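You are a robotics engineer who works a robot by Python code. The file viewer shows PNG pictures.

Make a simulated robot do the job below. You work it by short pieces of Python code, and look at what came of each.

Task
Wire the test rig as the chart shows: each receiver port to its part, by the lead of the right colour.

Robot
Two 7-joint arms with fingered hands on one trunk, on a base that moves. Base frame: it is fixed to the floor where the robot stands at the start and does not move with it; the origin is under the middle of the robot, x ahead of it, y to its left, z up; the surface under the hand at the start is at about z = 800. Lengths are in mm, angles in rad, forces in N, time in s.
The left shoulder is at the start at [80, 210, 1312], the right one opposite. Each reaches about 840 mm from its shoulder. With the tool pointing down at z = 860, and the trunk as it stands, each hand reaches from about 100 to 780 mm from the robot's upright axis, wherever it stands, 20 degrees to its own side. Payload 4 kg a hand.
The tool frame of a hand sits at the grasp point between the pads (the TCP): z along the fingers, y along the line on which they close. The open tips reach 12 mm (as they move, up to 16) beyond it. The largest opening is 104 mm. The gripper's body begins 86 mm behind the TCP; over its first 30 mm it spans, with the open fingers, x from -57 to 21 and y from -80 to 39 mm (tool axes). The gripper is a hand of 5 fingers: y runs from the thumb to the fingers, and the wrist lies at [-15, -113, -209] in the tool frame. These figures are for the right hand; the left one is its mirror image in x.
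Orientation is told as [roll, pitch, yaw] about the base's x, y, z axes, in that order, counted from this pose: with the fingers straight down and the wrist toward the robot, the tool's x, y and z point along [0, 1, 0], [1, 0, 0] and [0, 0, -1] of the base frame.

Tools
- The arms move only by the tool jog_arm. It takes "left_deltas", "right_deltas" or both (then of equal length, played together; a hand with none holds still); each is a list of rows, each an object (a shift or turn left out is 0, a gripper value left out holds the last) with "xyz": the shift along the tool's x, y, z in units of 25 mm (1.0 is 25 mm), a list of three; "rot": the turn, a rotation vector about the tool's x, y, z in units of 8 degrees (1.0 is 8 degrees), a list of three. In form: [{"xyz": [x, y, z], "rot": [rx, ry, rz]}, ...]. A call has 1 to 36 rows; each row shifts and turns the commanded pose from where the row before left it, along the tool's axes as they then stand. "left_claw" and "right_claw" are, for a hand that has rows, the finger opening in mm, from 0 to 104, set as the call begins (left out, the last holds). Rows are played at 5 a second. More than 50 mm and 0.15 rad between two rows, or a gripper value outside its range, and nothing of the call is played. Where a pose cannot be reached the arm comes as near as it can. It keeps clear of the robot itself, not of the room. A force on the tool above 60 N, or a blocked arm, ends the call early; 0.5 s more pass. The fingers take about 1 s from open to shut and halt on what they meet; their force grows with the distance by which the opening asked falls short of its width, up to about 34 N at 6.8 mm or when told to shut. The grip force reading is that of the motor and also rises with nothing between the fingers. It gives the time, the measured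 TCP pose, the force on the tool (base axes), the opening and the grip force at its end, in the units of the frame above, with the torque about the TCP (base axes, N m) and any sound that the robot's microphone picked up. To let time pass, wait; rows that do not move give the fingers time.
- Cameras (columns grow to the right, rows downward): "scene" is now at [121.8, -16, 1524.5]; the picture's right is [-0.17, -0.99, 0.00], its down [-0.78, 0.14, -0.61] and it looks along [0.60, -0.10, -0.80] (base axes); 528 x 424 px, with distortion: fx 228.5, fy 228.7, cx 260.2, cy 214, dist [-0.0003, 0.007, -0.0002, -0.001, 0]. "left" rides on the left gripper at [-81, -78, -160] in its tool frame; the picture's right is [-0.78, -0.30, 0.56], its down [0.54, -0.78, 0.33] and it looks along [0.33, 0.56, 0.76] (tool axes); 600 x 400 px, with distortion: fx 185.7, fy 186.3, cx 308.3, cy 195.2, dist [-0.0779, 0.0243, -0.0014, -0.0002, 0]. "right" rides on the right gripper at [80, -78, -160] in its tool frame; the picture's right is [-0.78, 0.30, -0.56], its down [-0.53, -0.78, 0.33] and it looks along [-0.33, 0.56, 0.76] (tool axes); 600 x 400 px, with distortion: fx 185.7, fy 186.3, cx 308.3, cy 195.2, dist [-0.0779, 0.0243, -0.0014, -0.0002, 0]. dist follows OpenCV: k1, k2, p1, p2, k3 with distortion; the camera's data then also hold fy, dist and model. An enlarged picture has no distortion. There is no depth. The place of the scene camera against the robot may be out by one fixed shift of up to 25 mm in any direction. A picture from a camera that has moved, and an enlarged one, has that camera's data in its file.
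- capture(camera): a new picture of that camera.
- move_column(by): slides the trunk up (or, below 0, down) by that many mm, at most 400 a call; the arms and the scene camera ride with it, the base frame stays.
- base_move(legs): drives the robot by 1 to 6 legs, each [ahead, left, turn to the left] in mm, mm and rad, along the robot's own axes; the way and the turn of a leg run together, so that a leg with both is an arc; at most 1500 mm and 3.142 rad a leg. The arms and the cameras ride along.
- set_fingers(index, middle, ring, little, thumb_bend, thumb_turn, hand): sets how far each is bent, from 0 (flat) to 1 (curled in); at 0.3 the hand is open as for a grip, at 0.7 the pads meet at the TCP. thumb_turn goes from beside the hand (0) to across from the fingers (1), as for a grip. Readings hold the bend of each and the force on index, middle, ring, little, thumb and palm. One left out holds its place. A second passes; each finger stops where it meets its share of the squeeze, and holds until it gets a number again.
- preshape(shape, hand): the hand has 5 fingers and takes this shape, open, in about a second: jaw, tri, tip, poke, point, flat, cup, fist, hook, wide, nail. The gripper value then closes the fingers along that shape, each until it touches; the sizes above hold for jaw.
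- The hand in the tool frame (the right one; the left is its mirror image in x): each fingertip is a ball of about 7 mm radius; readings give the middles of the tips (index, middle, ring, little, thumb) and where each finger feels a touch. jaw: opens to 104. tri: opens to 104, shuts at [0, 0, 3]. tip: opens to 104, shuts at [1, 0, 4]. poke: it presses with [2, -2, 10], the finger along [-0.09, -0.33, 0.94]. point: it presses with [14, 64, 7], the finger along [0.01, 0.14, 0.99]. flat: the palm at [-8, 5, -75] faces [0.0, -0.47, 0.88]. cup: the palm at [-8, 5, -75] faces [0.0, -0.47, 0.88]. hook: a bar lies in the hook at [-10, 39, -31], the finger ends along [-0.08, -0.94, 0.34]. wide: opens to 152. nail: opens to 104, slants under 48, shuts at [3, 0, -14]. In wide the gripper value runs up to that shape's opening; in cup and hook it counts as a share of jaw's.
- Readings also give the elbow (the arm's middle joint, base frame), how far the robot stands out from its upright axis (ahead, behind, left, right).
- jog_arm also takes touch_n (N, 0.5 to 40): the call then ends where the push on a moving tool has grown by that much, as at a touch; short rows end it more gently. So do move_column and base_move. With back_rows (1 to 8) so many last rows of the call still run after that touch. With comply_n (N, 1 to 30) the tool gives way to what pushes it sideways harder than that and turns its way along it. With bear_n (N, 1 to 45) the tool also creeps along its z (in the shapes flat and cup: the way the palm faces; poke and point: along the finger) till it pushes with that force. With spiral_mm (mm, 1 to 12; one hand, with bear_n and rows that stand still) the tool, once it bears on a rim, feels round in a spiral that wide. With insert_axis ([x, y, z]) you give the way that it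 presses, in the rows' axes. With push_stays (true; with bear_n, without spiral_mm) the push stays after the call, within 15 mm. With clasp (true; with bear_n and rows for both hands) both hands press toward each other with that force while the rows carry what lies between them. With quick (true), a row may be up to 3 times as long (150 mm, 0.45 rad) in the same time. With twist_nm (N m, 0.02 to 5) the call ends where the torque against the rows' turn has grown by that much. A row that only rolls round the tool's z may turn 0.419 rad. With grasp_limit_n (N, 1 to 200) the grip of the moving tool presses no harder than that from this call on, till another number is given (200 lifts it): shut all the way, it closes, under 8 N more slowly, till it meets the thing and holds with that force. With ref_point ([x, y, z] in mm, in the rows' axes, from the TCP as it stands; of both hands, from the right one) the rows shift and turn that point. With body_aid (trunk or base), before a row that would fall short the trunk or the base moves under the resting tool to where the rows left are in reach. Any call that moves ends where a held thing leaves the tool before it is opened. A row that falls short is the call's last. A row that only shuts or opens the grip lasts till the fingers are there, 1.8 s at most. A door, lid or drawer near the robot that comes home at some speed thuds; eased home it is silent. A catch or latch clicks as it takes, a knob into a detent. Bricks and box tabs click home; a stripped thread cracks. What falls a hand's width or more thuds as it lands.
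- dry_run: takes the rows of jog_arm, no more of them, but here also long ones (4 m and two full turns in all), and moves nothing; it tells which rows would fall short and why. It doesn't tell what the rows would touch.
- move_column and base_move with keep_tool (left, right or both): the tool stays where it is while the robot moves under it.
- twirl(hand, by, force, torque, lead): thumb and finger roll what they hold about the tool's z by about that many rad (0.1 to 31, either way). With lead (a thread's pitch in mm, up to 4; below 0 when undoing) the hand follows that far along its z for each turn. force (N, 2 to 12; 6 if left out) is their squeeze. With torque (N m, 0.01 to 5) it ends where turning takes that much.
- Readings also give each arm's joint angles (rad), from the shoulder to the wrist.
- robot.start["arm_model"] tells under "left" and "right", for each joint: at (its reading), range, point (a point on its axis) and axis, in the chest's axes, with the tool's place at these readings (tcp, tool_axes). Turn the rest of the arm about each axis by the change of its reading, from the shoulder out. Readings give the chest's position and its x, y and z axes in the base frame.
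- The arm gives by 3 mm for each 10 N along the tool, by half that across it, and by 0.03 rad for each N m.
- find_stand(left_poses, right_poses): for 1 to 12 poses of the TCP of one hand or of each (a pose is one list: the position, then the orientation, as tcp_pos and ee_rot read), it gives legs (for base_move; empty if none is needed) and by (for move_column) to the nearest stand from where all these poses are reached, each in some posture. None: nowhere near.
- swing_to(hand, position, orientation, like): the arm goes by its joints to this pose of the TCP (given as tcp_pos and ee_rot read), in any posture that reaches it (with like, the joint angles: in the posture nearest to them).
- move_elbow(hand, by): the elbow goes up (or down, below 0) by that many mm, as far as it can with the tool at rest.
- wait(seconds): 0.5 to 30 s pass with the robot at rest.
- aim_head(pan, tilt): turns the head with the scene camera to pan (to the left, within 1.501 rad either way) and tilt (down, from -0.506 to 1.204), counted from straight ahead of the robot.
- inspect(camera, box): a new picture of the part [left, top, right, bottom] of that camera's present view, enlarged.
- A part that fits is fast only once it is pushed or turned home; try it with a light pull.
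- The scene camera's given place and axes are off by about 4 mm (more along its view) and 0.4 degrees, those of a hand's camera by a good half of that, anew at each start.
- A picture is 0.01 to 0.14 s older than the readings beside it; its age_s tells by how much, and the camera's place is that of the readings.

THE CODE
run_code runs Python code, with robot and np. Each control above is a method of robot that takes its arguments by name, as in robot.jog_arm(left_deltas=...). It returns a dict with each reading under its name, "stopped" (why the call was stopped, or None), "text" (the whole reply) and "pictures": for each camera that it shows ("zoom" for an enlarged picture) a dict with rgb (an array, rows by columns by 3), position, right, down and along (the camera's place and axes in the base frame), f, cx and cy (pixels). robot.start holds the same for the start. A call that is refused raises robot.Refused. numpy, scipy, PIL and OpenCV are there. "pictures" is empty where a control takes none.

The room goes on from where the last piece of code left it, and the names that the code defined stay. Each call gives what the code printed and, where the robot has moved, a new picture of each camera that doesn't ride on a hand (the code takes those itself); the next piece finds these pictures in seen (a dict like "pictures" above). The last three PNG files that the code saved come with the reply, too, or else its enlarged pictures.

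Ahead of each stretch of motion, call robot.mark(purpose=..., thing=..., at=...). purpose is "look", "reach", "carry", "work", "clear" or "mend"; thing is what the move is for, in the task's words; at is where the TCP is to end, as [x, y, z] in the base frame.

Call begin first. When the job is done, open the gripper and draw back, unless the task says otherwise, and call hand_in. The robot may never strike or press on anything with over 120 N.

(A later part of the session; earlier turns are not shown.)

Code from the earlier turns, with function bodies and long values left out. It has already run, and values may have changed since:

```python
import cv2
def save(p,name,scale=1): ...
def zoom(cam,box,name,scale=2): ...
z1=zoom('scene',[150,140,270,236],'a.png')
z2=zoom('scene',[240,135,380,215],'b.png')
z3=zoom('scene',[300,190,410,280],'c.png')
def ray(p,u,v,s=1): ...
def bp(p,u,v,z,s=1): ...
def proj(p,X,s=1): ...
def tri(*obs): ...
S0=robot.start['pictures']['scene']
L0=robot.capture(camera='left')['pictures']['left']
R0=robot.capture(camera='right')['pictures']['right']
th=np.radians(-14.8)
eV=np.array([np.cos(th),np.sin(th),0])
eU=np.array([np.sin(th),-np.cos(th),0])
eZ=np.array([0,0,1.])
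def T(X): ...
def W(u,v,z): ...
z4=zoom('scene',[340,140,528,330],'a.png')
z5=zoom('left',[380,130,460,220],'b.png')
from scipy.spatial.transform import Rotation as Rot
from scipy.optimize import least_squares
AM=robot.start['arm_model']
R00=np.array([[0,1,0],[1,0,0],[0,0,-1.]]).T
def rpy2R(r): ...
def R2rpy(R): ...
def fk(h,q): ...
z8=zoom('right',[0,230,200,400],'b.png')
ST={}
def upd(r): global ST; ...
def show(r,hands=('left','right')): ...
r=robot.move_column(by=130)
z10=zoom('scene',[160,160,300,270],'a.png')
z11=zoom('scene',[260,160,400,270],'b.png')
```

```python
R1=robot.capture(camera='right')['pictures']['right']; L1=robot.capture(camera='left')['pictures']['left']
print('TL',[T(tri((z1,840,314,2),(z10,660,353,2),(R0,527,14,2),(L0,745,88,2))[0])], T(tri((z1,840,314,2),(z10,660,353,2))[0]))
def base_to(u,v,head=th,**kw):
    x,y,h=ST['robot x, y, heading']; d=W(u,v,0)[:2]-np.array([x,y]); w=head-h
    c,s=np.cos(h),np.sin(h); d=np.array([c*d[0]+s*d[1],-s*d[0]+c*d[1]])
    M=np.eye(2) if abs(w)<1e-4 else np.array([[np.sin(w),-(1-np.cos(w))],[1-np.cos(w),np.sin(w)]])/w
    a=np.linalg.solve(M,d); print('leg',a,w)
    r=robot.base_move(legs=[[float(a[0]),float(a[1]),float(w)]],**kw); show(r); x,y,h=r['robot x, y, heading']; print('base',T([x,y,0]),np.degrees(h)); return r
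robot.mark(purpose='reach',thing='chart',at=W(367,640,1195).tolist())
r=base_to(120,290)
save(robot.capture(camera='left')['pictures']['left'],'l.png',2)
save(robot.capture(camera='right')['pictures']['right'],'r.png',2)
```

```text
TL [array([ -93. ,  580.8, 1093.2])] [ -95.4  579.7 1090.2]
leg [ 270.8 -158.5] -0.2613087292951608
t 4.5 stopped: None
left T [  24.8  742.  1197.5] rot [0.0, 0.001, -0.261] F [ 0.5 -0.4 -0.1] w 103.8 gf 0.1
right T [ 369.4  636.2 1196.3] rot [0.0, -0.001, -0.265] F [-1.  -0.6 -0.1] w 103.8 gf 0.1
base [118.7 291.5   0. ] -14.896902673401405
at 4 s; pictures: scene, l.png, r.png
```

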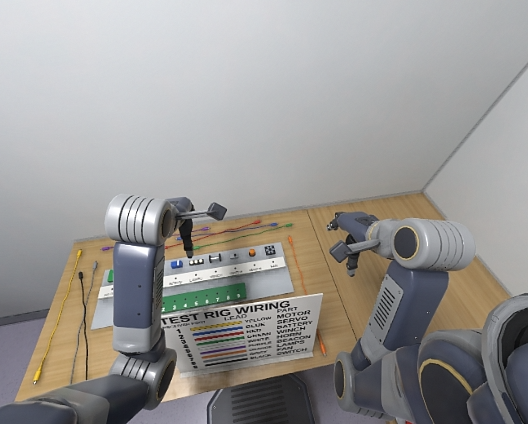

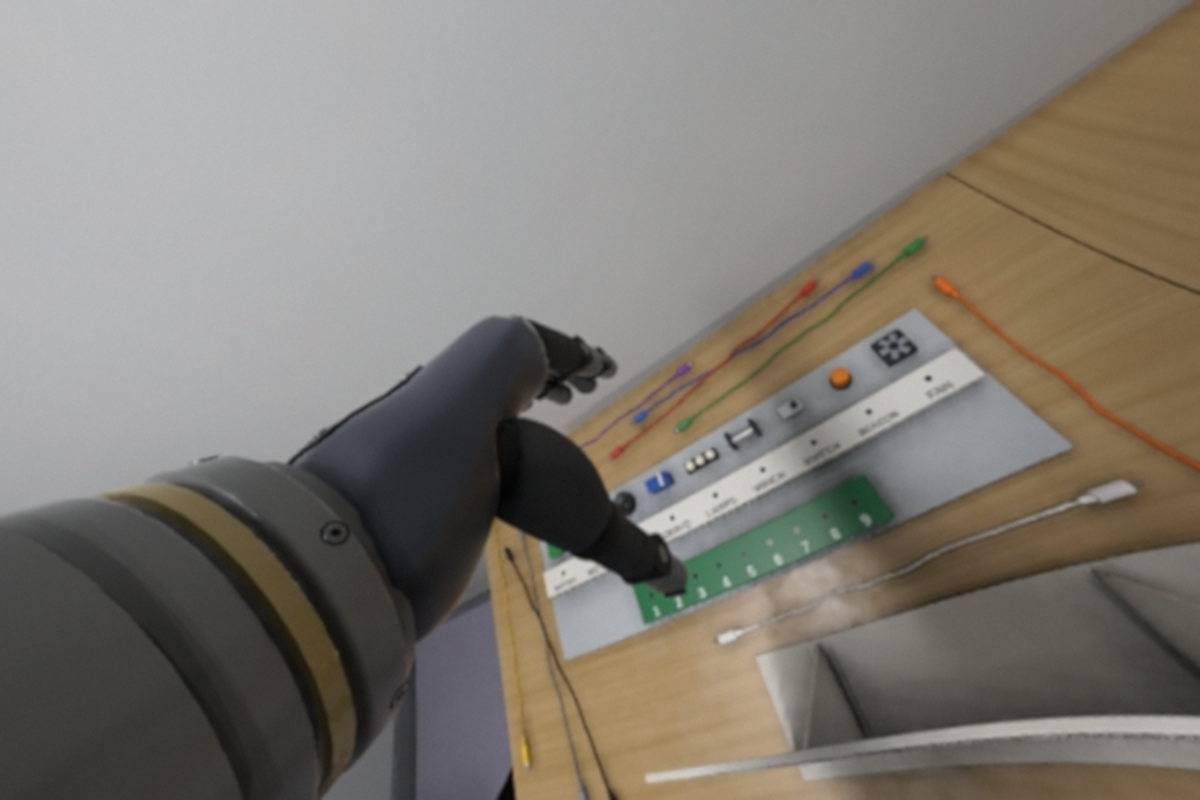

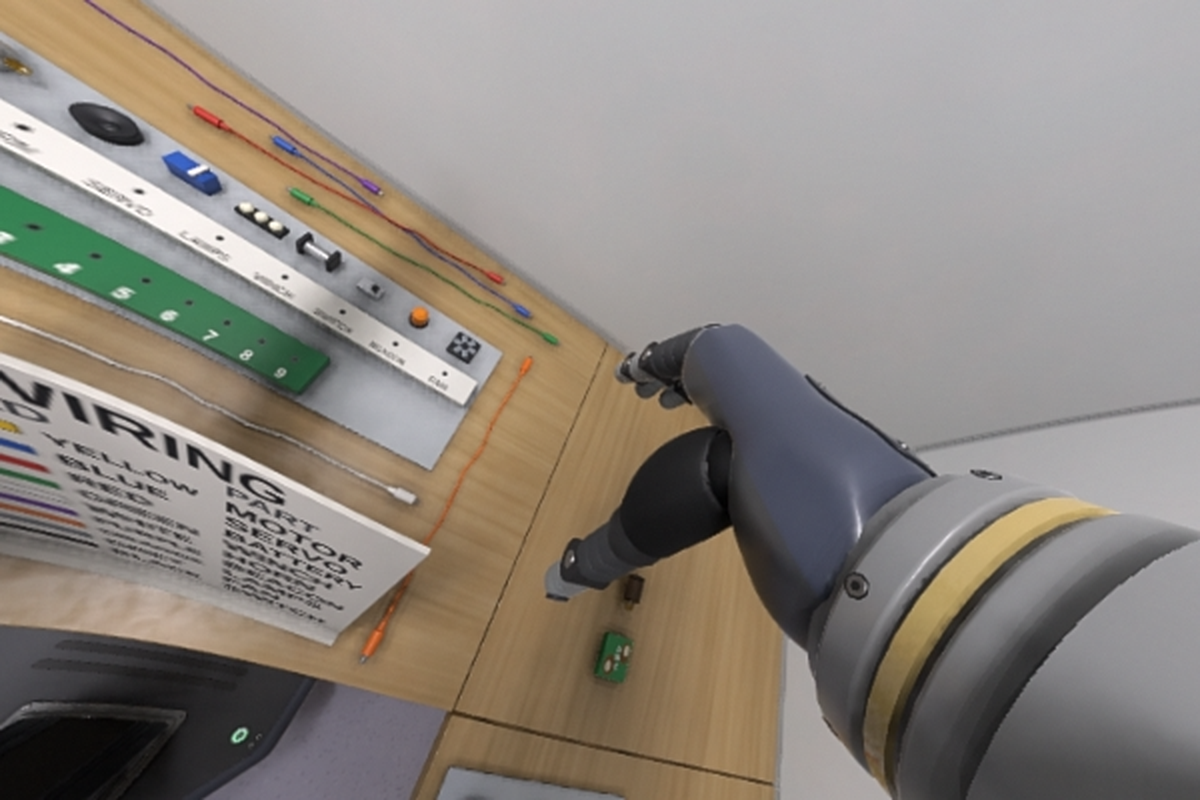

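```python
S2=robot.capture(camera='scene')['pictures']['scene'];L2=robot.capture(camera='left')['pictures']['left'];R2=robot.capture(camera='right')['pictures']['right']
z12=zoom('scene',[160,280,330,385],'a.png')
z13=zoom('scene',[160,225,310,325],'b.png')
z14=zoom('right',[270,260,380,360],'c.png')
```

```text
at 4 s; pictures: a.png, b.png, c.png
```

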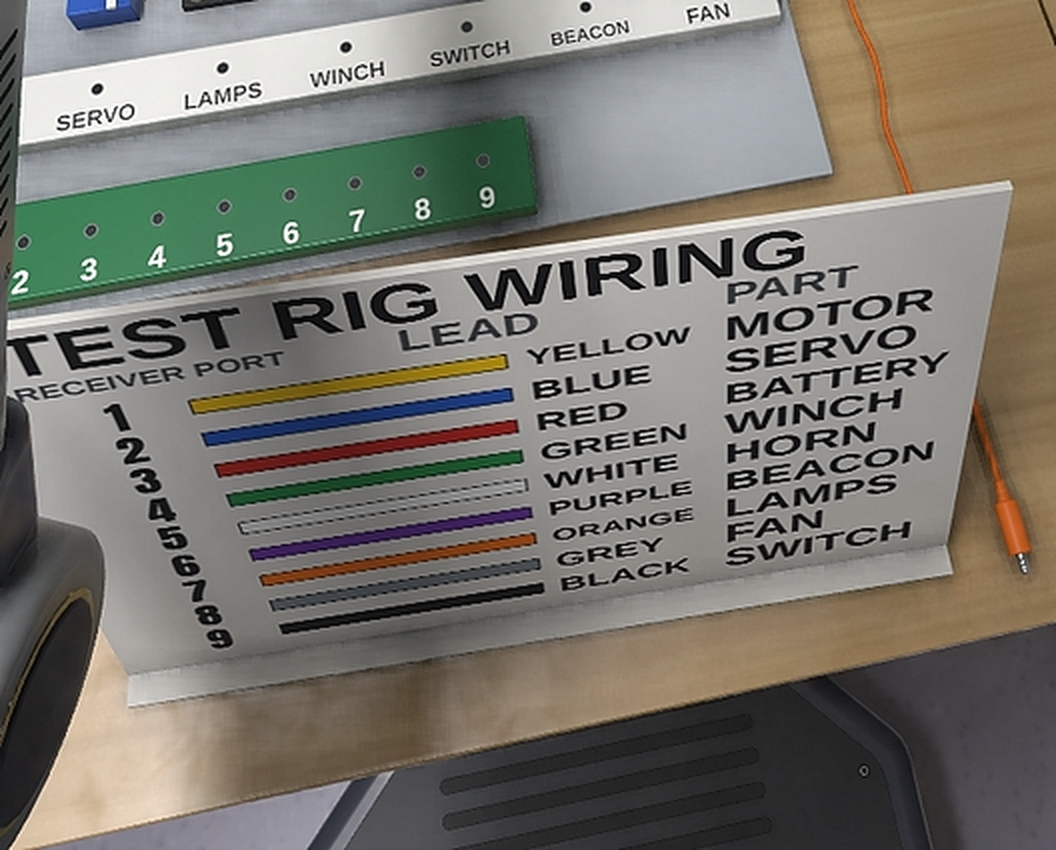

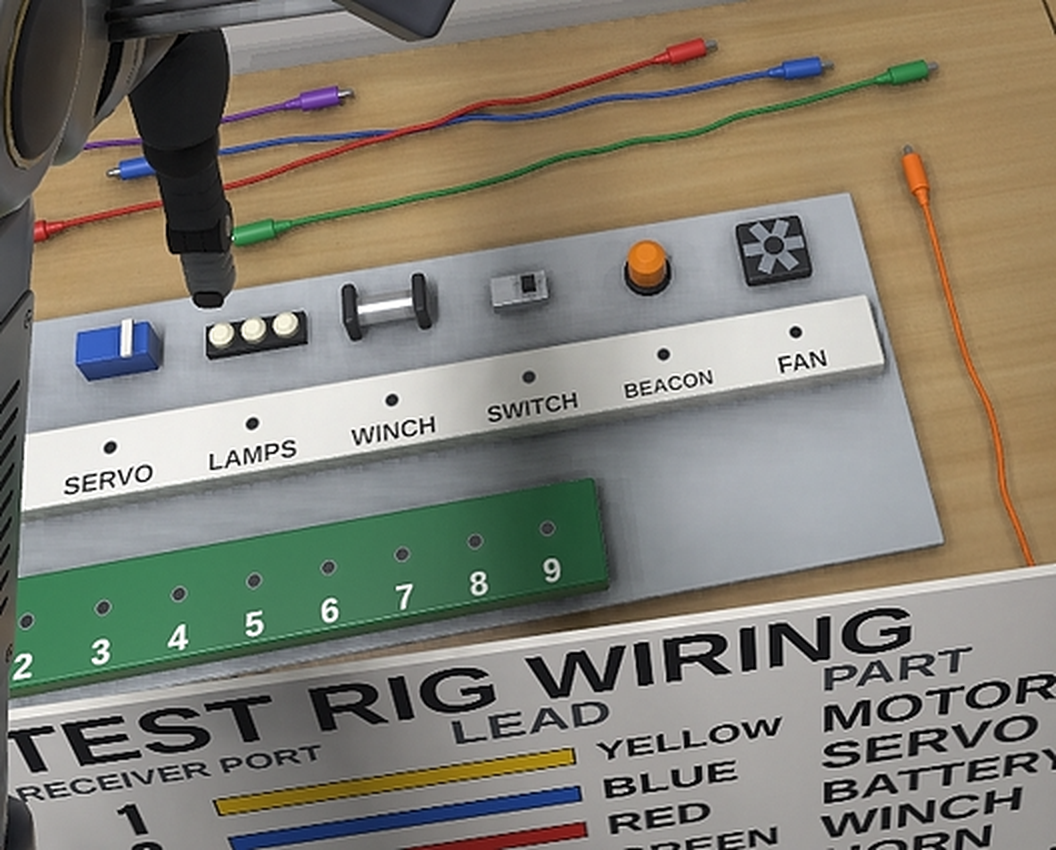

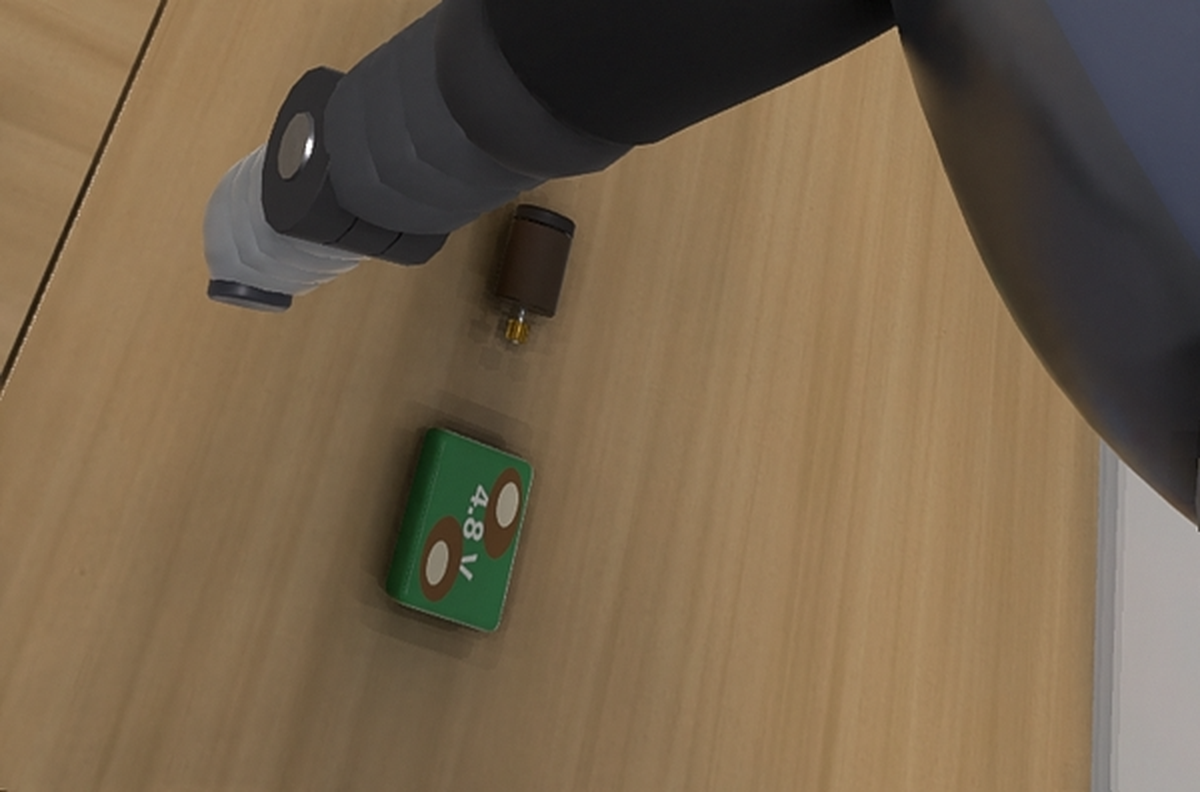

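```python
for n,ob in dict(FAN=[(z13,795,332,2),(z11,535,401,2),(R2,444,373,2),(L2,928,378,2)],SERVO=[(z13,110,447,2),(R2,139,190,2),(L2,672,517,2)],
  P9=[(z13,547,528,2),(R2,293,355,2),(L2,855,502,2)],P2=[(z13,26,622,2),(z10,598,469,2),(z1,765,552,2)],
  TR=[(z12,1012,186,2),(z3,968,3,2),(R2,431,549,2)],TL=[(z1,840,314,2),(z10,660,353,2),(L2,647,779,2)],
  FR=[(z12,952,574,2),(z3,645,775,2),(R2,332,645,2)],FL=[(z12,128,707,2),(z5,626,675,2)],BL=[(L2,756,657,2),(z5,479,260,2)],
  plateFR=[(z13,944,543,2),(R2,431,470,2),(L2,1071,447,2)], plateBR=[(z13,849,193,2),(R2,502,349,2),(L2,917,309,2),(z11,599,311,2)],
  seam=[(z4,384,97,2),(L2,947,173,2),(R2,607,346,2)]).items():
    X,e=tri(*ob); print(n,T(X),e)
for n,(u,v) in dict(mot=(545,208),mot2=(515,340),b1=(430,428),b2=(497,632)).items(): print(n,T(bp(z14,u,v,810,2)))
for k in ('left','right'): print(k,ST[k+'_joint angles'],T(ST[k+'_elbow']))
print(ST['chest position'],ST['stands out'])
```

```text
FAN [258.9 801.1 814.4] [3.9, 2.5, 2.7, 7.3]
SERVO [-121.6  799.6  818. ] [4.6, 2.7, 4.1]
P9 [107.7 711.6 828.6] [5.7, 3.5, 5.3]
P2 [-160.2  710.2  814.9] [1.1, 0.8, 0.4]
TR [ 325.2  571.7 1076.2] [2.5, 1.1, 1.7]
TL [ -96.7  587.5 1081.7] [0.7, 0.8, 0.1]
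FR [319.6 462.2 791. ] [0.6, 1.1, 1.4]
FL [-95.2 480.2 812.9] [2.5, 2.5]
BL [-89.6 602.6 807.8] [1.7, 1.7]
plateFR [315.1 675.9 796.5] [4.5, 1.3, 5.1]
plateBR [310.7 889.3 807.2] [4.5, 6.0, 6.7, 4.9]
seam [ 484.9 1057.5  785.1] [3.2, 6.6, 3.4]
mot [680.1 665.4 810. ]
mot2 [681.4 612.4 810. ]
b1 [651.1 571.5 810. ]
b2 [706.6 515.9 810. ]
left [-0.257, 0.421, -0.126, 2.053, -0.187, -1.861, 0.278] [ -63.7  472.9 1161.1]
right [0.117, 0.124, 0.223, 2.45, 0.192, -1.95, -0.216] [ 328.2  389.1 1138.9]
[250.4, -189.2, 1440.8] [525.0, 270.0, 290.0, 309.0]
at 4 s; pictures: none, as the robot has not moved
```

```python
from scipy.spatial.transform import Slerp
RT=np.stack([eU,eV,eZ],1)   # table -> world
def pose(h,st=None):
    st=st or ST
    return T(st[h+'_tcp_pos']), RT.T@rpy2R(st[h+'_ee_rot'])     # table frame
RD=np.array([[-1,0,0],[0,1,0],[0,0,-1.]]).T
def rx(a): return Rot.from_rotvec([np.radians(a),0,0]).as_matrix()
def ry(a): return Rot.from_rotvec([0,np.radians(a),0]).as_matrix()
def rz(a): return Rot.from_rotvec([0,0,np.radians(a)]).as_matrix()
def traj(start,wps,v=38,w=0.12,sm=2.0,n=None):
    """wps: list of (p,R[,v]); returns sampled poses, one per row"""
    P=[np.array(start[0],float)];Q=[start[1]];t=[0]
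    for wp in wps:
        p,R=np.array(wp[0],float),wp[1]; vv=wp[2] if len(wp)>2 else v
        d=max(np.linalg.norm(p-P[-1])/vv,Rot.from_matrix(Q[-1].T@R).magnitude()/w,1e-3)
        P.append(p);Q.append(R);t.append(t[-1]+d)
    t=np.array(t);P=np.array(P)
    N=int(np.ceil(t[-1]+sm-1e-6)) if n is None else n
    N=max(N,int(sm)+1)
    t=t*(N-sm)/t[-1]; K=10; k=int(sm*K)
    tt=np.clip((np.arange(N*K+k+1)-k)/K,0,t[-1])
    pp=np.stack([np.interp(tt,t,P[:,i]) for i in range(3)],1)
    qq=Slerp(t,Rot.from_matrix(np.array(Q)))(tt)
    out=[]
    for i in range(1,N+1):
        sl=slice(i*K,i*K+k+1)
        out.append((pp[sl].mean(0),qq[sl].mean().as_matrix()))
    return out
def rows_of(start,ps):
    p,R=start; rows=[]
    for p2,R2 in ps:
        rows.append({'xyz':(R.T@(p2-p)/25).tolist(),'rot':(Rot.from_matrix(R.T@R2).as_rotvec()/np.radians(8)).tolist()}); p,R=p2,R2
    return rows
def plan(left=None,right=None,starts=None,**k):
    tr={}; st={}
    for h,w_ in (('left',left),('right',right)):
        if w_ is not None:
            st[h]=(starts or {}).get(h) or pose(h); tr[h]=traj(st[h],w_,**k)
    N=max(len(x) for x in tr.values())
    a={}
    for h in tr:
        ps=tr[h]+[tr[h][-1]]*(N-len(tr[h])); a[h+'_deltas']=rows_of(st[h],ps)
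    return a
def dry(a):
    r=robot.dry_run(**a); print(r['text'][:900]); return r
def mark(purpose,thing,p): robot.mark(purpose=purpose,thing=thing,at=[round(float(x),1) for x in W(*p)])
mark('reach','chart',(115,590,1125))
r=robot.preshape(shape='tip',hand='left'); upd(r); print(r['left_fingertips'],r['left_bend'],r['left_grip_width'])
Rc=rz(-2.6)@rx(-17)@RD; print(Rc)
top=np.array([115,577,1087.]); pre=top-Rc[:,2]*30
a=plan(left=[((-230,730,1130),RD)],right=[((300,620,1196),rz(-1)@rx(-6)@RD),(pre-Rc[:,2]*35,Rc),(pre,Rc,20)])
print(len(a['left_deltas'])); dry(a)
zl=zoom('left',[230,130,380,320],'a.png')
```

```text
[[0.3, 56.8, 3.3], [9.1, -3.4, -43.0], [24.4, -6.7, -50.6], [36.4, -9.2, -54.9], [0.7, -58.9, 1.8]] [0.31, 0.9, 0.92, 0.92, 0.3, 0.97] 101.6
[[-1.   0.  -0. ]
 [ 0.   1.  -0.3]
 [ 0.  -0.3 -1. ]]
11
every row is in reach
left fingertips at the last pose, as now bent (base frame): [[816.0, 23.0, 1127.0], [762.0, 47.0, 1173.0], [762.0, 63.0, 1180.0], [763.0, 74.0, 1185.0], [705.0, 52.0, 1128.0]]
right fingertips at the last pose, as now bent (base frame): [[588.0, -270.0, 1096.0], [584.0, -286.0, 1095.0], [580.0, -303.0, 1098.0], [579.0, -318.0, 1117.0], [480.0, -242.0, 1131.0]]
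at 5 s; pictures: scene, a.png
```

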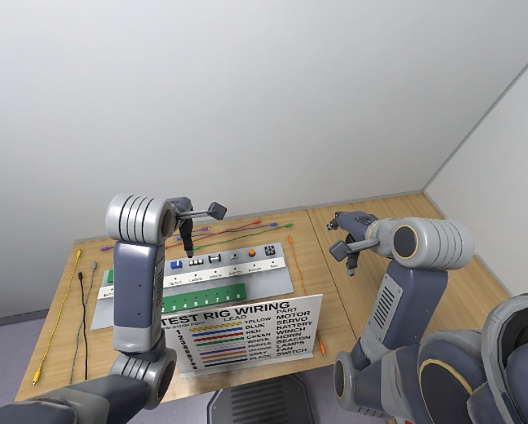

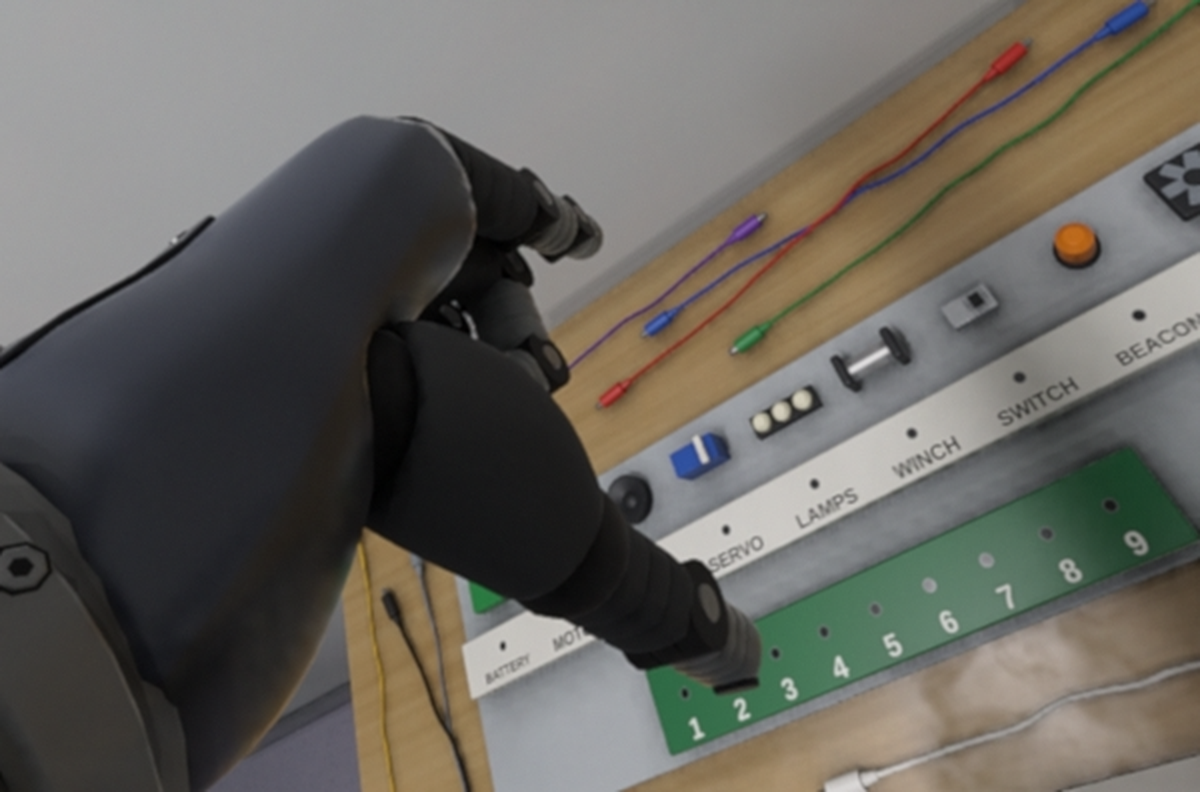

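```python
a=plan(left=[((-230,730,1175),RD)],right=[((330,628,1196),rz(-0.5)@rx(-3)@RD,22),(pre-Rc[:,2]*40,Rc),(pre,Rc,20)])
r=robot.jog_arm(**a,right_claw=60,left_claw=26); show(r)
for k in ('left','right'): print(k,ST[k+'_joint angles'],T(ST[k+'_elbow']),ST[k+'_fingertips'])
S3=robot.capture(camera='scene')['pictures']['scene'];L3=robot.capture(camera='left')['pictures']['left'];R3=robot.capture(camera='right')['pictures']['right']
save(L3,'l.png',2);save(R3,'r.png',2)
```

```text
t 11.6 stopped: None
left T [-231.7  726.5 1177. ] rot [-0.001, 0.002, -0.257] F [-1.2 -0.3 -0.1] w 24.4 gf 0.1
right T [ 113.7  581.4 1116. ] rot [0.005, 0.293, -0.302] F [0.  0.  0.1] w 59.0 gf 0.2
left [0.351, 0.389, 0.276, 1.998, 0.269, -1.827, -0.485] [-116.   466.5 1157.4] [[-0.2, 18.7, 4.3], [8.8, -3.9, -46.7], [25.1, -7.8, -55.5], [35.3, -8.1, -61.9], [-0.6, -21.3, 2.9]]
right [0.222, 1.077, -1.7, 2.065, 0.73, -1.792, 1.826] [ 406.3  628.2 1303.3] [[5.8, 37.4, 3.8], [-10.8, 37.6, 4.0], [-26.8, 37.9, -0.2], [-42.0, 39.4, -12.3], [0.0, -38.0, 2.5]]
at 12 s; pictures: scene, l.png, r.png
```

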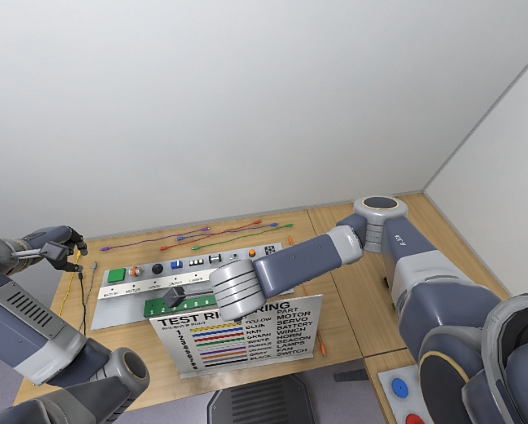

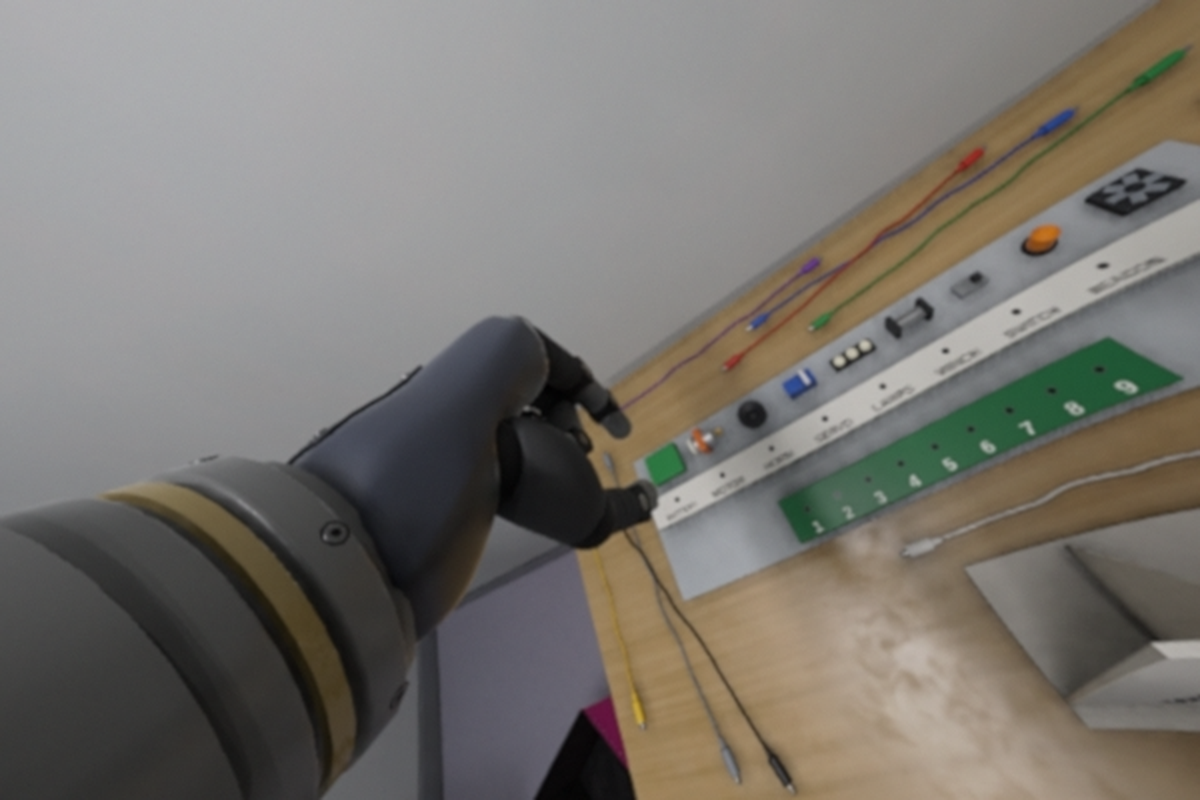

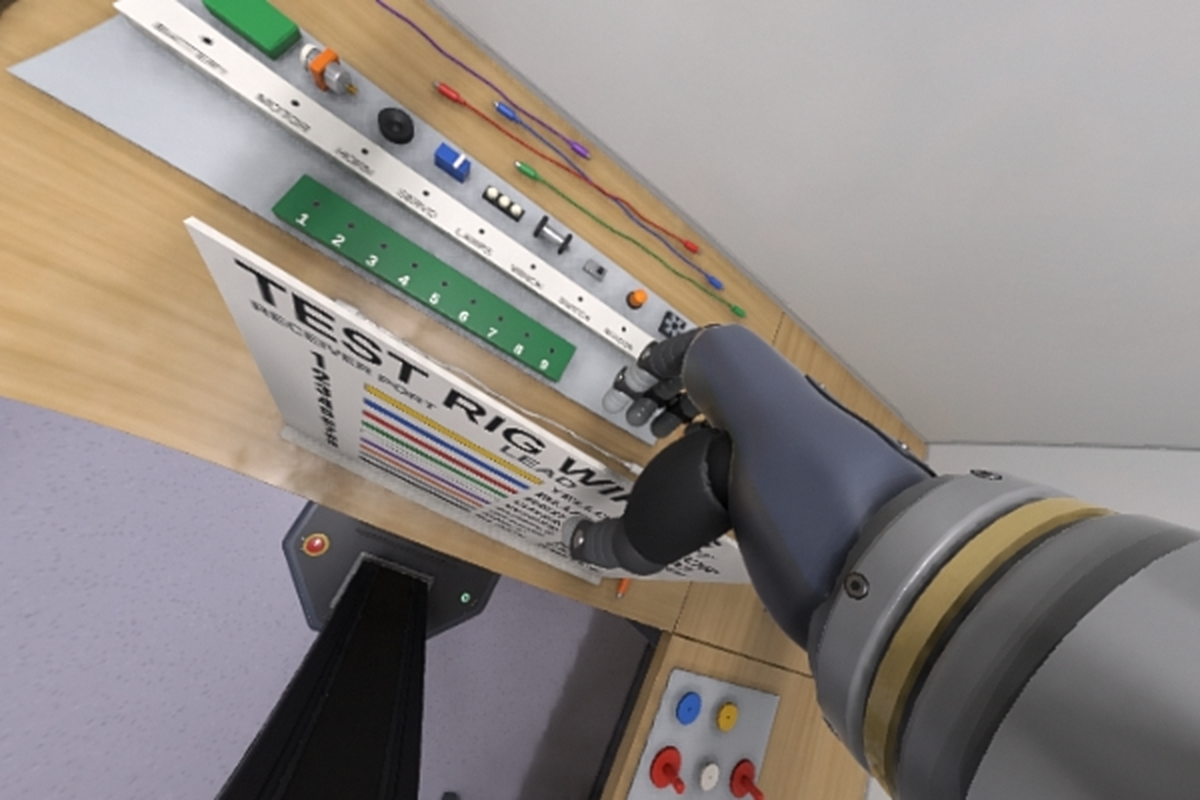

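```python
PARTS=['BATTERY','MOTOR','HORN','SERVO','LAMPS','WINCH','SWITCH','BEACON','FAN']
SK={n:np.array([-349+76*i,797,820.]) for i,n in enumerate(PARTS)}
SK.update({'P%d'%(i+1):np.array([-198+38*i,711,820.]) for i in range(9)})
SIZE={'scene':(528,424),'left':(600,400),'right':(600,400)}
def zoom_at(cam,full,Xs,mag=5,margin=None):
    uv=proj(full,np.array([W(*x) for x in np.atleast_2d(Xs)])); c=(uv.min(0)+uv.max(0))/2
    w,h=SIZE[cam]; bw,bh=w/mag,h/mag
    l=float(np.clip(c[0]-bw/2,0,w-bw)); t=float(np.clip(c[1]-bh/2,0,h-bh))
    z=robot.inspect(camera=cam,box=[int(l),int(t),int(l+bw),int(t+bh)])['pictures']['zoom']; z['cam']=cam; return z
def find_hole(p,X,rad=3.2,search=12):
    """dark disc nearest to the predicted place; returns (u,v,score)"""
    Xw=W(*X); uv=proj(p,Xw)[0]; H,Wd=p['rgb'].shape[:2]
    if (Xw-p['position'])@p['along']<30: return None
    # rectify a patch on the socket plane, 0.2 mm a pixel
    g=np.arange(-search-7,search+7.01,0.2); U,V=np.meshgrid(g,g)
    pts=Xw+U.reshape(-1,1)*eU+V.reshape(-1,1)*eV; q=proj(p,pts).reshape(len(g),len(g),2).astype(np.float32)
    if not(3<uv[0]<Wd-3 and 3<uv[1]<H-3): return None
    im=cv2.remap(p['rgb'],q[...,0],q[...,1],cv2.INTER_CUBIC,borderMode=cv2.BORDER_REPLICATE).astype(np.float32)
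    G=im[...,1]
    k=np.arange(-30,31)*0.2; kr=np.hypot(*np.meshgrid(k,k)); tpl=np.clip((kr-rad)/0.8+0.5,0,1).astype(np.float32)
    m=cv2.matchTemplate(G,tpl,cv2.TM_CCOEFF_NORMED); _,sc,_,(x,y)=cv2.minMaxLoc(m)
    dx=dy=0
    if 0<x<m.shape[1]-1 and 0<y<m.shape[0]-1:
        dx=0.5*(m[y,x-1]-m[y,x+1])/(m[y,x-1]-2*m[y,x]+m[y,x+1]); dy=0.5*(m[y-1,x]-m[y+1,x])/(m[y-1,x]-2*m[y,x]+m[y+1,x])
    du=g[0]+(x+dx+30)*0.2; dv=g[0]+(y+dy+30)*0.2
    uv=proj(p,Xw+du*eU+dv*eV)[0]
    if not(8<uv[0]<Wd-8 and 8<uv[1]<H-8): return None
    return uv[0],uv[1],sc,du,dv
VIEWS=[]  # (camera, pose id, stand id, picture)
for z in (z1,): VIEWS.append(('scene','s0',0,z))
for z in (z10,z11): VIEWS.append(('scene','s1',0,z))
VIEWS+= [('left','l0',0,z5),('scene','s2',1,z13),('left','l2',1,zl),('right','r2',1,R2),('left','l2',1,L2),('left','l0',0,L0)]
for cam,full,pid in (('scene',S3,'s3'),('left',L3,'l3'),('right',R3,'r3')):
    for grp in (['BATTERY','MOTOR'],['HORN','SERVO','P1','P2','P3'],['LAMPS','WINCH','P5','P6','P7'],['SWITCH','BEACON','P9'],['FAN']):
        VIEWS.append((cam,pid,1,zoom_at(cam,full,[SK[n] for n in grp],5)))
for cam,pid,sid,p in VIEWS:
    o=[]
    for n,X in SK.items():
        f=find_hole(p,X)
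        if f and f[2]>0.75: o.append('%s(%.1f,%.1f|%.2f)'%(n[:3],f[3],f[4],f[2]))
    print(pid,' '.join(o))
save(VIEWS[-4][3],'a.png',2);save(VIEWS[-9][3],'b.png',2)
```

```text
s0 BAT(1.1,-6.4|0.97) MOT(0.3,-6.1|0.97) HOR(-0.5,-5.9|0.97) P1(0.7,-5.2|0.85) P2(0.3,-5.1|0.86)
s1 BAT(0.8,-4.9|0.97) HOR(-0.6,-4.5|0.96) P1(0.5,-4.0|0.85) P2(0.3,-3.8|0.87)
s1 SWI(-3.1,-3.4|0.96) BEA(-3.7,-3.4|0.97) FAN(-4.3,-3.2|0.97)
l0 P2(2.6,9.8|0.90)
s2 SER(1.0,-3.3|0.97) LAM(0.2,-3.1|0.97) WIN(-0.5,-2.9|0.96) SWI(-1.2,-2.7|0.95) BEA(-1.8,-2.5|0.96) FAN(-2.4,-2.3|0.96) P2(2.7,-2.7|0.83) P3(2.2,-2.7|0.89) P4(1.8,-2.5|0.88) P5(1.4,-2.4|0.87) P6(1.0,-2.4|0.88) P7(0.7,-2.2|0.87) P8(0.3,-2.1|0.81)
l2 BAT(-1.2,2.5|0.92) SER(1.0,4.1|0.93) LAM(1.8,4.6|0.94) WIN(2.7,5.1|0.94) SWI(3.6,5.6|0.94) BEA(4.4,6.1|0.95) P1(1.7,2.7|0.91) P3(2.4,3.1|0.92) P4(2.8,3.4|0.93) P5(3.2,3.6|0.92) P8(4.9,4.4|0.86) P9(5.1,4.6|0.93)
r2 HOR(-1.3,1.2|0.92) SER(-1.4,1.5|0.92) LAM(-1.6,1.7|0.93) WIN(-1.7,1.9|0.91) SWI(-1.7,2.1|0.91) BEA(-1.7,2.4|0.91) FAN(-1.7,2.5|0.90) P3(-0.2,1.4|0.92) P4(-0.3,1.4|0.93) P5(-0.4,1.6|0.92) P6(-0.4,1.6|0.91) P7(-0.3,1.6|0.92) P8(-0.4,1.8|0.90) P9(-0.0,1.9|0.88)
l2 BAT(-0.9,4.4|0.81) SER(1.2,5.4|0.86) LAM(1.7,5.8|0.87) WIN(3.0,6.2|0.88) SWI(3.2,5.9|0.88) BEA(4.0,6.5|0.89) FAN(4.8,6.9|0.90) P1(2.0,4.5|0.86) P3(2.5,4.5|0.89) P4(2.7,4.8|0.87) P5(3.2,5.4|0.89) P8(5.9,5.7|0.76) P9(4.6,5.7|0.90)
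l0 BAT(-2.3,12.3|0.77) MOT(-1.5,12.8|0.80) HOR(-0.2,12.8|0.82) SER(1.2,13.0|0.83) P1(1.9,11.0|0.87) P2(2.4,11.5|0.86) P3(2.5,11.9|0.85)
s3 BAT(4.0,-3.7|0.98) MOT(3.1,-3.5|0.97) HOR(2.3,-3.4|0.96)
s3 BAT(4.0,-3.7|0.98) MOT(3.1,-3.5|0.97) HOR(2.3,-3.3|0.96) SER(1.5,-3.2|0.97) LAM(0.7,-3.0|0.97)
s3 HOR(2.3,-3.3|0.96) SER(1.5,-3.1|0.97) LAM(0.7,-3.0|0.97)
s3 LAM(0.7,-2.9|0.97)
s3 
l3 BAT(0.7,4.1|0.97) MOT(1.6,4.5|0.97) HOR(2.3,5.0|0.96) P1(3.6,4.0|0.88)
l3 MOT(1.6,4.6|0.97) HOR(2.3,5.0|0.96) SER(3.1,5.4|0.97) P1(3.6,4.0|0.88) P3(4.6,4.5|0.95) P4(5.0,4.7|0.96) P5(5.4,4.9|0.95)
l3 LAM(3.9,5.7|0.97) WIN(4.7,6.2|0.97) P3(4.6,4.4|0.95) P4(5.0,4.6|0.96) P5(5.3,4.8|0.95) P6(5.8,5.0|0.95) P7(6.2,5.3|0.94) P8(6.6,5.5|0.94)
l3 WIN(4.6,6.1|0.97) SWI(5.4,6.5|0.97) BEA(6.2,6.9|0.97) P8(6.5,5.4|0.94) P9(6.9,5.6|0.93)
l3 BEA(6.1,6.9|0.97)
r3 BAT(2.5,1.6|0.98) MOT(2.3,1.8|0.97) HOR(2.1,2.0|0.97)
r3 HOR(2.1,2.1|0.96) SER(2.1,2.3|0.97) LAM(2.2,2.5|0.97) P1(3.2,2.0|0.75) P2(3.2,2.0|0.79) P3(3.2,2.1|0.82) P4(3.2,2.2|0.83)
r3 LAM(2.2,2.6|0.97) WIN(2.4,2.8|0.97) SWI(2.7,3.0|0.97) P3(3.2,2.2|0.82) P4(3.2,2.2|0.83) P5(3.3,2.3|0.85) P6(3.4,2.4|0.86) P7(3.5,2.5|0.85) P8(3.7,2.5|0.86) P9(3.8,2.6|0.85)
r3 WIN(2.4,2.8|0.97) SWI(2.7,3.0|0.97) BEA(3.2,3.2|0.97) P6(3.4,2.4|0.84) P7(3.5,2.5|0.84) P8(3.7,2.5|0.86) P9(3.8,2.6|0.86)
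r3 SWI(2.7,3.0|0.97) BEA(3.1,3.2|0.97) P9(3.8,2.6|0.87)
at 12 s; pictures: a.png, b.png
```

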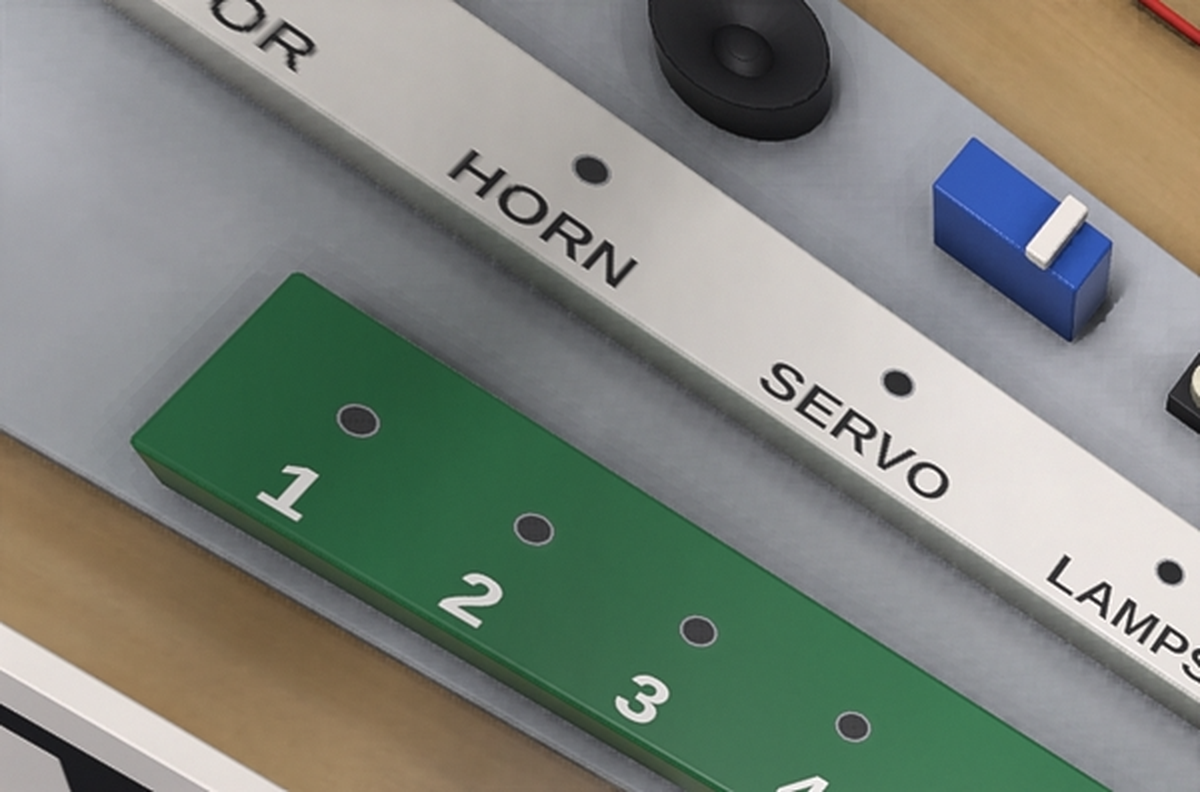

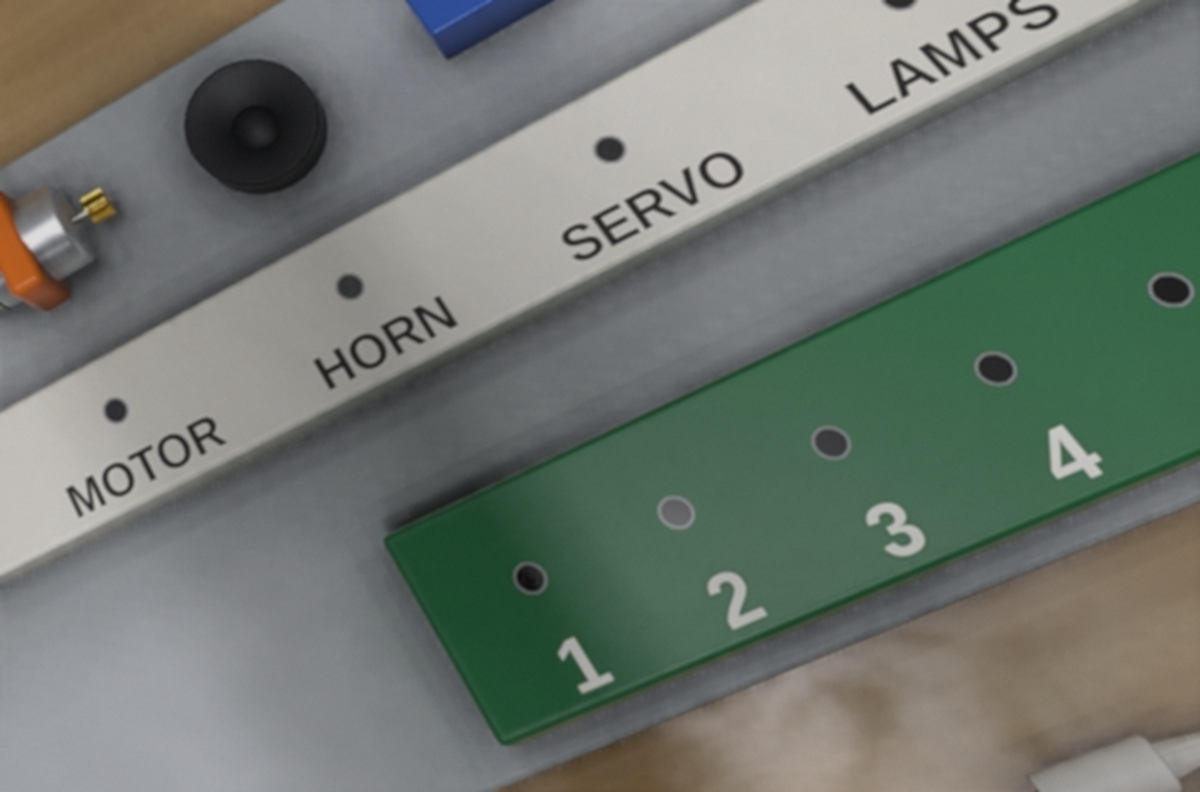

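```python
def camR(p): return np.stack([p['right'],p['down'],p['along']],1).astype(float)
def orth(R): U,_,Vt=np.linalg.svd(R); return U@Vt
OBS={}   # pose id -> dict(cam, stand, o, R, pts{name:[xy]})
def add_view(cam,pid,sid,p,thr=0.78,search=12,corr=False):
    e=OBS.setdefault(pid,dict(cam=cam,sid=sid,o=np.array(p['position'],float),R=camR(p),pts={}))
    pc=fix(p,cam,sid) if corr else p; n_=0
    for n,X in SK.items():
        if n in USED: continue
        f=find_hole(pc,X,search=search)
        if f and f[2]>thr and max(abs(f[3]),abs(f[4]))<search+0.7:
            o,d=ray(p,f[0],f[1]); c=np.linalg.solve(camR(p),d); e['pts'].setdefault(n,[]).append((c[0]/c[2],c[1]/c[2],max(0.3/p['f'],2.5e-4))); n_+=1
    return n_
USED=set()
OBS.clear()
for cam,pid,sid,p in VIEWS:
    if p is L2 or p is L0: continue
    add_view(cam,pid,sid,p)
CAMS=['scene','left','right']
def rig_pts(g):
    u0,v0,z0,yaw,pp,pq,dv,du,dz=g; c,s=np.cos(yaw),np.sin(yaw); D={}
    for i,n in enumerate(PARTS): a=(i-4)*pp; D[n]=np.array([u0+c*a,v0+s*a,z0])
    for i in range(9): a=(i-4)*pq+du; D['P%d'%(i+1)]=np.array([u0+c*a-s*dv,v0+s*a+c*dv,z0+dz])
    return D
CAL={c:np.zeros(6) for c in CAMS}; STAND={}; G=np.array([-45,797,820,0,76,38,-86,0,0.]); REF=1
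def stand_T(b):
    c=W(0,700,800); R=Rot.from_rotvec([0,0,b[2]]).as_matrix(); return R, c-R@c+np.array([b[0],b[1],0])
def BA(verbose=True,pn=0.5,rn=0.001):
    global G
    pids=[k for k in OBS if OBS[k]['pts']]; sids=sorted({OBS[k]['sid'] for k in pids})
    def unpack(x):
        return x[:9],{c:x[9+6*i:15+6*i] for i,c in enumerate(CAMS)},{s:x[27+3*i:30+3*i] for i,s in enumerate(sids)},{k:x[27+3*len(sids)+6*i:33+3*len(sids)+6*i] for i,k in enumerate(pids)}
    def res(x):
        g,cal,sd,pe=unpack(x); D=rig_pts(g); out=[]
        for k in pids:
            e=OBS[k]; c=cal[e['cam']]+pe[k]; Rs,ts=stand_T(sd[e['sid']])
            R=Rs@e['R']@Rot.from_rotvec(c[:3]).as_matrix(); o=Rs@(e['o']+e['R']@c[3:])+ts
            X=np.array([RT@D[n] for n in e['pts']]); m=np.array([np.mean(v,0) for v in e['pts'].values()])
            q=np.linalg.solve(R,(X-o).T).T; out.append(((q[:,:2]/q[:,2:]-m[:,:2])/m[:,2:]).ravel())
            out.append(pe[k]/np.array([rn]*3+[pn]*3))
        for c in CAMS: out.append(cal[c]/(np.array([.007]*3+[12]*3) if c=='scene' else np.array([.004]*3+[2.5]*3)))
        for s in sids: out.append(sd[s]/(np.array([.01,.01,1e-5]) if s==REF else np.array([4,4,.005])))
        return np.concatenate(out)
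    x0=np.concatenate([G]+[CAL[c] for c in CAMS]+[STAND.get(s,np.zeros(3)) for s in sids]+[np.zeros(6*len(pids))])
    s=least_squares(res,x0,x_scale='jac',loss='soft_l1',f_scale=2)
    g,cal,sd,pe=unpack(s.x); G=g; CAL.update(cal); STAND.update(sd); SK.update(rig_pts(g))
    if verbose:
        sg=np.sqrt(np.diag(np.linalg.inv(s.jac.T@s.jac)))
        print('rms',np.sqrt(np.mean(s.fun**2)),'rig',np.round(g,3).tolist(),'+-',np.round(sg[:3],2).tolist())
        for i,c in enumerate(CAMS): print(c,cal[c][:3]*1000,cal[c][3:],'+-',sg[9+6*i:12+6*i]*1000,sg[12+6*i:15+6*i])
        for k in sids: print('stand',k,sd[k]*[1,1,1000])
        if verbose>1:
            for k in pids: print(k,pe[k][:3]*1000,pe[k][3:])
def fix(p,cam,sid=None):
    q=dict(p); R0_=camR(p); c=CAL[cam]; Rs,ts=stand_T(STAND.get(sid,np.zeros(3)))
    R=Rs@R0_@Rot.from_rotvec(c[:3]).as_matrix(); q['position']=Rs@(np.array(p['position'])+R0_@c[3:])+ts
    q['right'],q['down'],q['along']=R.T; return q
BA(2)
X,e=tri((fix(z1,'scene',0),840,314,2),(fix(z10,'scene',0),660,353,2),(fix(L2,'left'),647,779,2),(fix(R3,'right'),188,219,2),(fix(L3,'left'),1152,642,2)); print('TL',T(X),e)
X,e=tri((fix(z12,'scene'),1012,186,2),(fix(z3,'scene',0),968,3,2),(fix(R2,'right'),431,549,2)); print('TR',T(X),e)
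X,e=tri((fix(z12,'scene'),952,574,2),(fix(z3,'scene',0),645,775,2),(fix(R2,'right'),332,645,2)); print('FR',T(X),e)
X,e=tri((fix(z12,'scene'),128,707,2),(fix(z5,'left',0),626,675,2),(fix(L3,'left'),1089,729,2)); print('FL',T(X),e)
X,e=tri((fix(L2,'left'),756,657,2),(fix(z5,'left',0),479,260,2),(fix(L3,'left'),966,568,2)); print('BL',T(X),e)
```

```text
rms 0.3133210923109905 rig [-43.423, 798.73, 824.487, 0.003, 75.715, 37.878, -85.681, -0.006, -0.078] +- [2.0, 2.27, 2.32]
scene [-1.1 -1.6  0.6] [ 3.8 -8.7 -5.1] +- [2.4 1.8 1.8] [2.3 2.8 2.1]
left [1.8 0.4 2.2] [0.6 3.3 2.1] +- [2.4 1.9 2. ] [1.8 2.2 1.8]
right [ 2.6 -1.6  0.4] [ 2.1  0.3 -0.1] +- [2.6 1.8 2. ] [2.  1.8 1.7]
stand 0 [-0.3 -1.   0.3]
stand 1 [ 0.  0. -0.]
s0 [0.1 0.5 0. ] [ 0.1 -0.  -0. ]
s1 [-0.4  0.5 -0. ] [ 0.1  0.1 -0. ]
l0 [-0.1 -0.5 -0.2] [-0.2  0.   0.1]
s2 [ 0.2 -0.3  0. ] [-0.1 -0.1  0.1]
l2 [-0.  -0.2  0.8] [-0.1  0.3  0.3]
r2 [-0.4  1.4  0.2] [0.6 0.1 0.3]
s3 [ 0.  -0.7 -0. ] [-0.2 -0.  -0. ]
l3 [ 0.2  0.8 -0.5] [ 0.4 -0.2 -0.4]
r3 [ 0.6 -1.6 -0.2] [-0.5 -0.1 -0.3]
TL [ -92.5  590.9 1089.5] [1.7, 0.8, 1.8, 1.0, 1.4]
TR [ 325.9  572.3 1088.5] [1.6, 0.4, 1.2]
FR [321.  464.6 802.6] [0.5, 0.4, 0.1]
FL [-96.9 482.1 802.4] [0.6, 0.6, 1.0]
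BL [-90.9 601.3 804.7] [0.6, 0.4, 0.5]
at 12 s; pictures: none, as the robot has not moved
```

```python
CHART0=dict(TL=np.array([-92.5,590.9,1089.5]),TR=np.array([325.9,572.3,1088.5]),FL=np.array([-96.9,482.1,802.4]),FR=np.array([321,464.6,802.6]))
Rc=rz(-2.45)@rx(-17.4)@RD; top=np.array([114,581.5,1089.]); gp=top+Rc[:,2]*42
mark('reach','chart',gp)
r=robot.jog_arm(**plan(right=[(gp,Rc,22)])); show(r,['right'])
r=robot.jog_arm(right_deltas=[{}],right_claw=0); show(r,['right']); print(r['right_finger forces'],r['right_fingertips'])
CHART_GRIP=pose('right')
mark('carry','chart',gp+[0,0,12])
r=robot.jog_arm(**plan(right=[(pose('right')[0]+[0,-1,12],Rc,4)],sm=1),touch_n=12); show(r,['right']); print(r['text'][:300]); print(r['right_torque'])
save(robot.capture(camera='right')['pictures']['right'],'r.png',2)
```

```text
t 13.1 stopped: None
right T [ 113.6  569.6 1047.9] rot [-0.005, 0.306, -0.304] F [0.3 0.1 0.1] w 59.0 gf 0.0
t 16.2 stopped: None
right T [ 113.6  569.2 1048. ] rot [-0.002, 0.305, -0.298] F [ 0.4 -0.3  0.7] w 0.2 gf 33.8
[19.4, 5.2, 3.5, 1.9, 29.8, 0.0] [[5.8, 4.0, 4.1], [-10.4, 4.3, 2.3], [-27.0, 3.4, 0.1], [-42.8, 2.5, -12.2], [1.3, -9.9, 1.7]]
t 17.6 stopped: None
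right T [ 114.6  568.2 1060.8] rot [-0.005, 0.304, -0.301] F [ 0.3  0.7 -2.2] w 0.2 gf 34.0
clock: 17.6
left_tcp_pos: [761.7, 38.2, 1177.2]
left_ee_rot: [-0.001, 0.002, -0.257]
left_ft_force: [-1.0, 0.1, 0.5]
left_torque: [-0.01, 0.0, -0.01]
left_grip_width: 24.4
left_finger_force: 0.0
left_shape: tip
left_bend: [0.6, 0.93, 0.95, 0.96, 0.61, 1.0]
left_finger forces: [0.1, 0.1, 0.0, 0.0, 0.
[0.0, -0.09, 0.03]
at 18 s; pictures: scene, r.png
```

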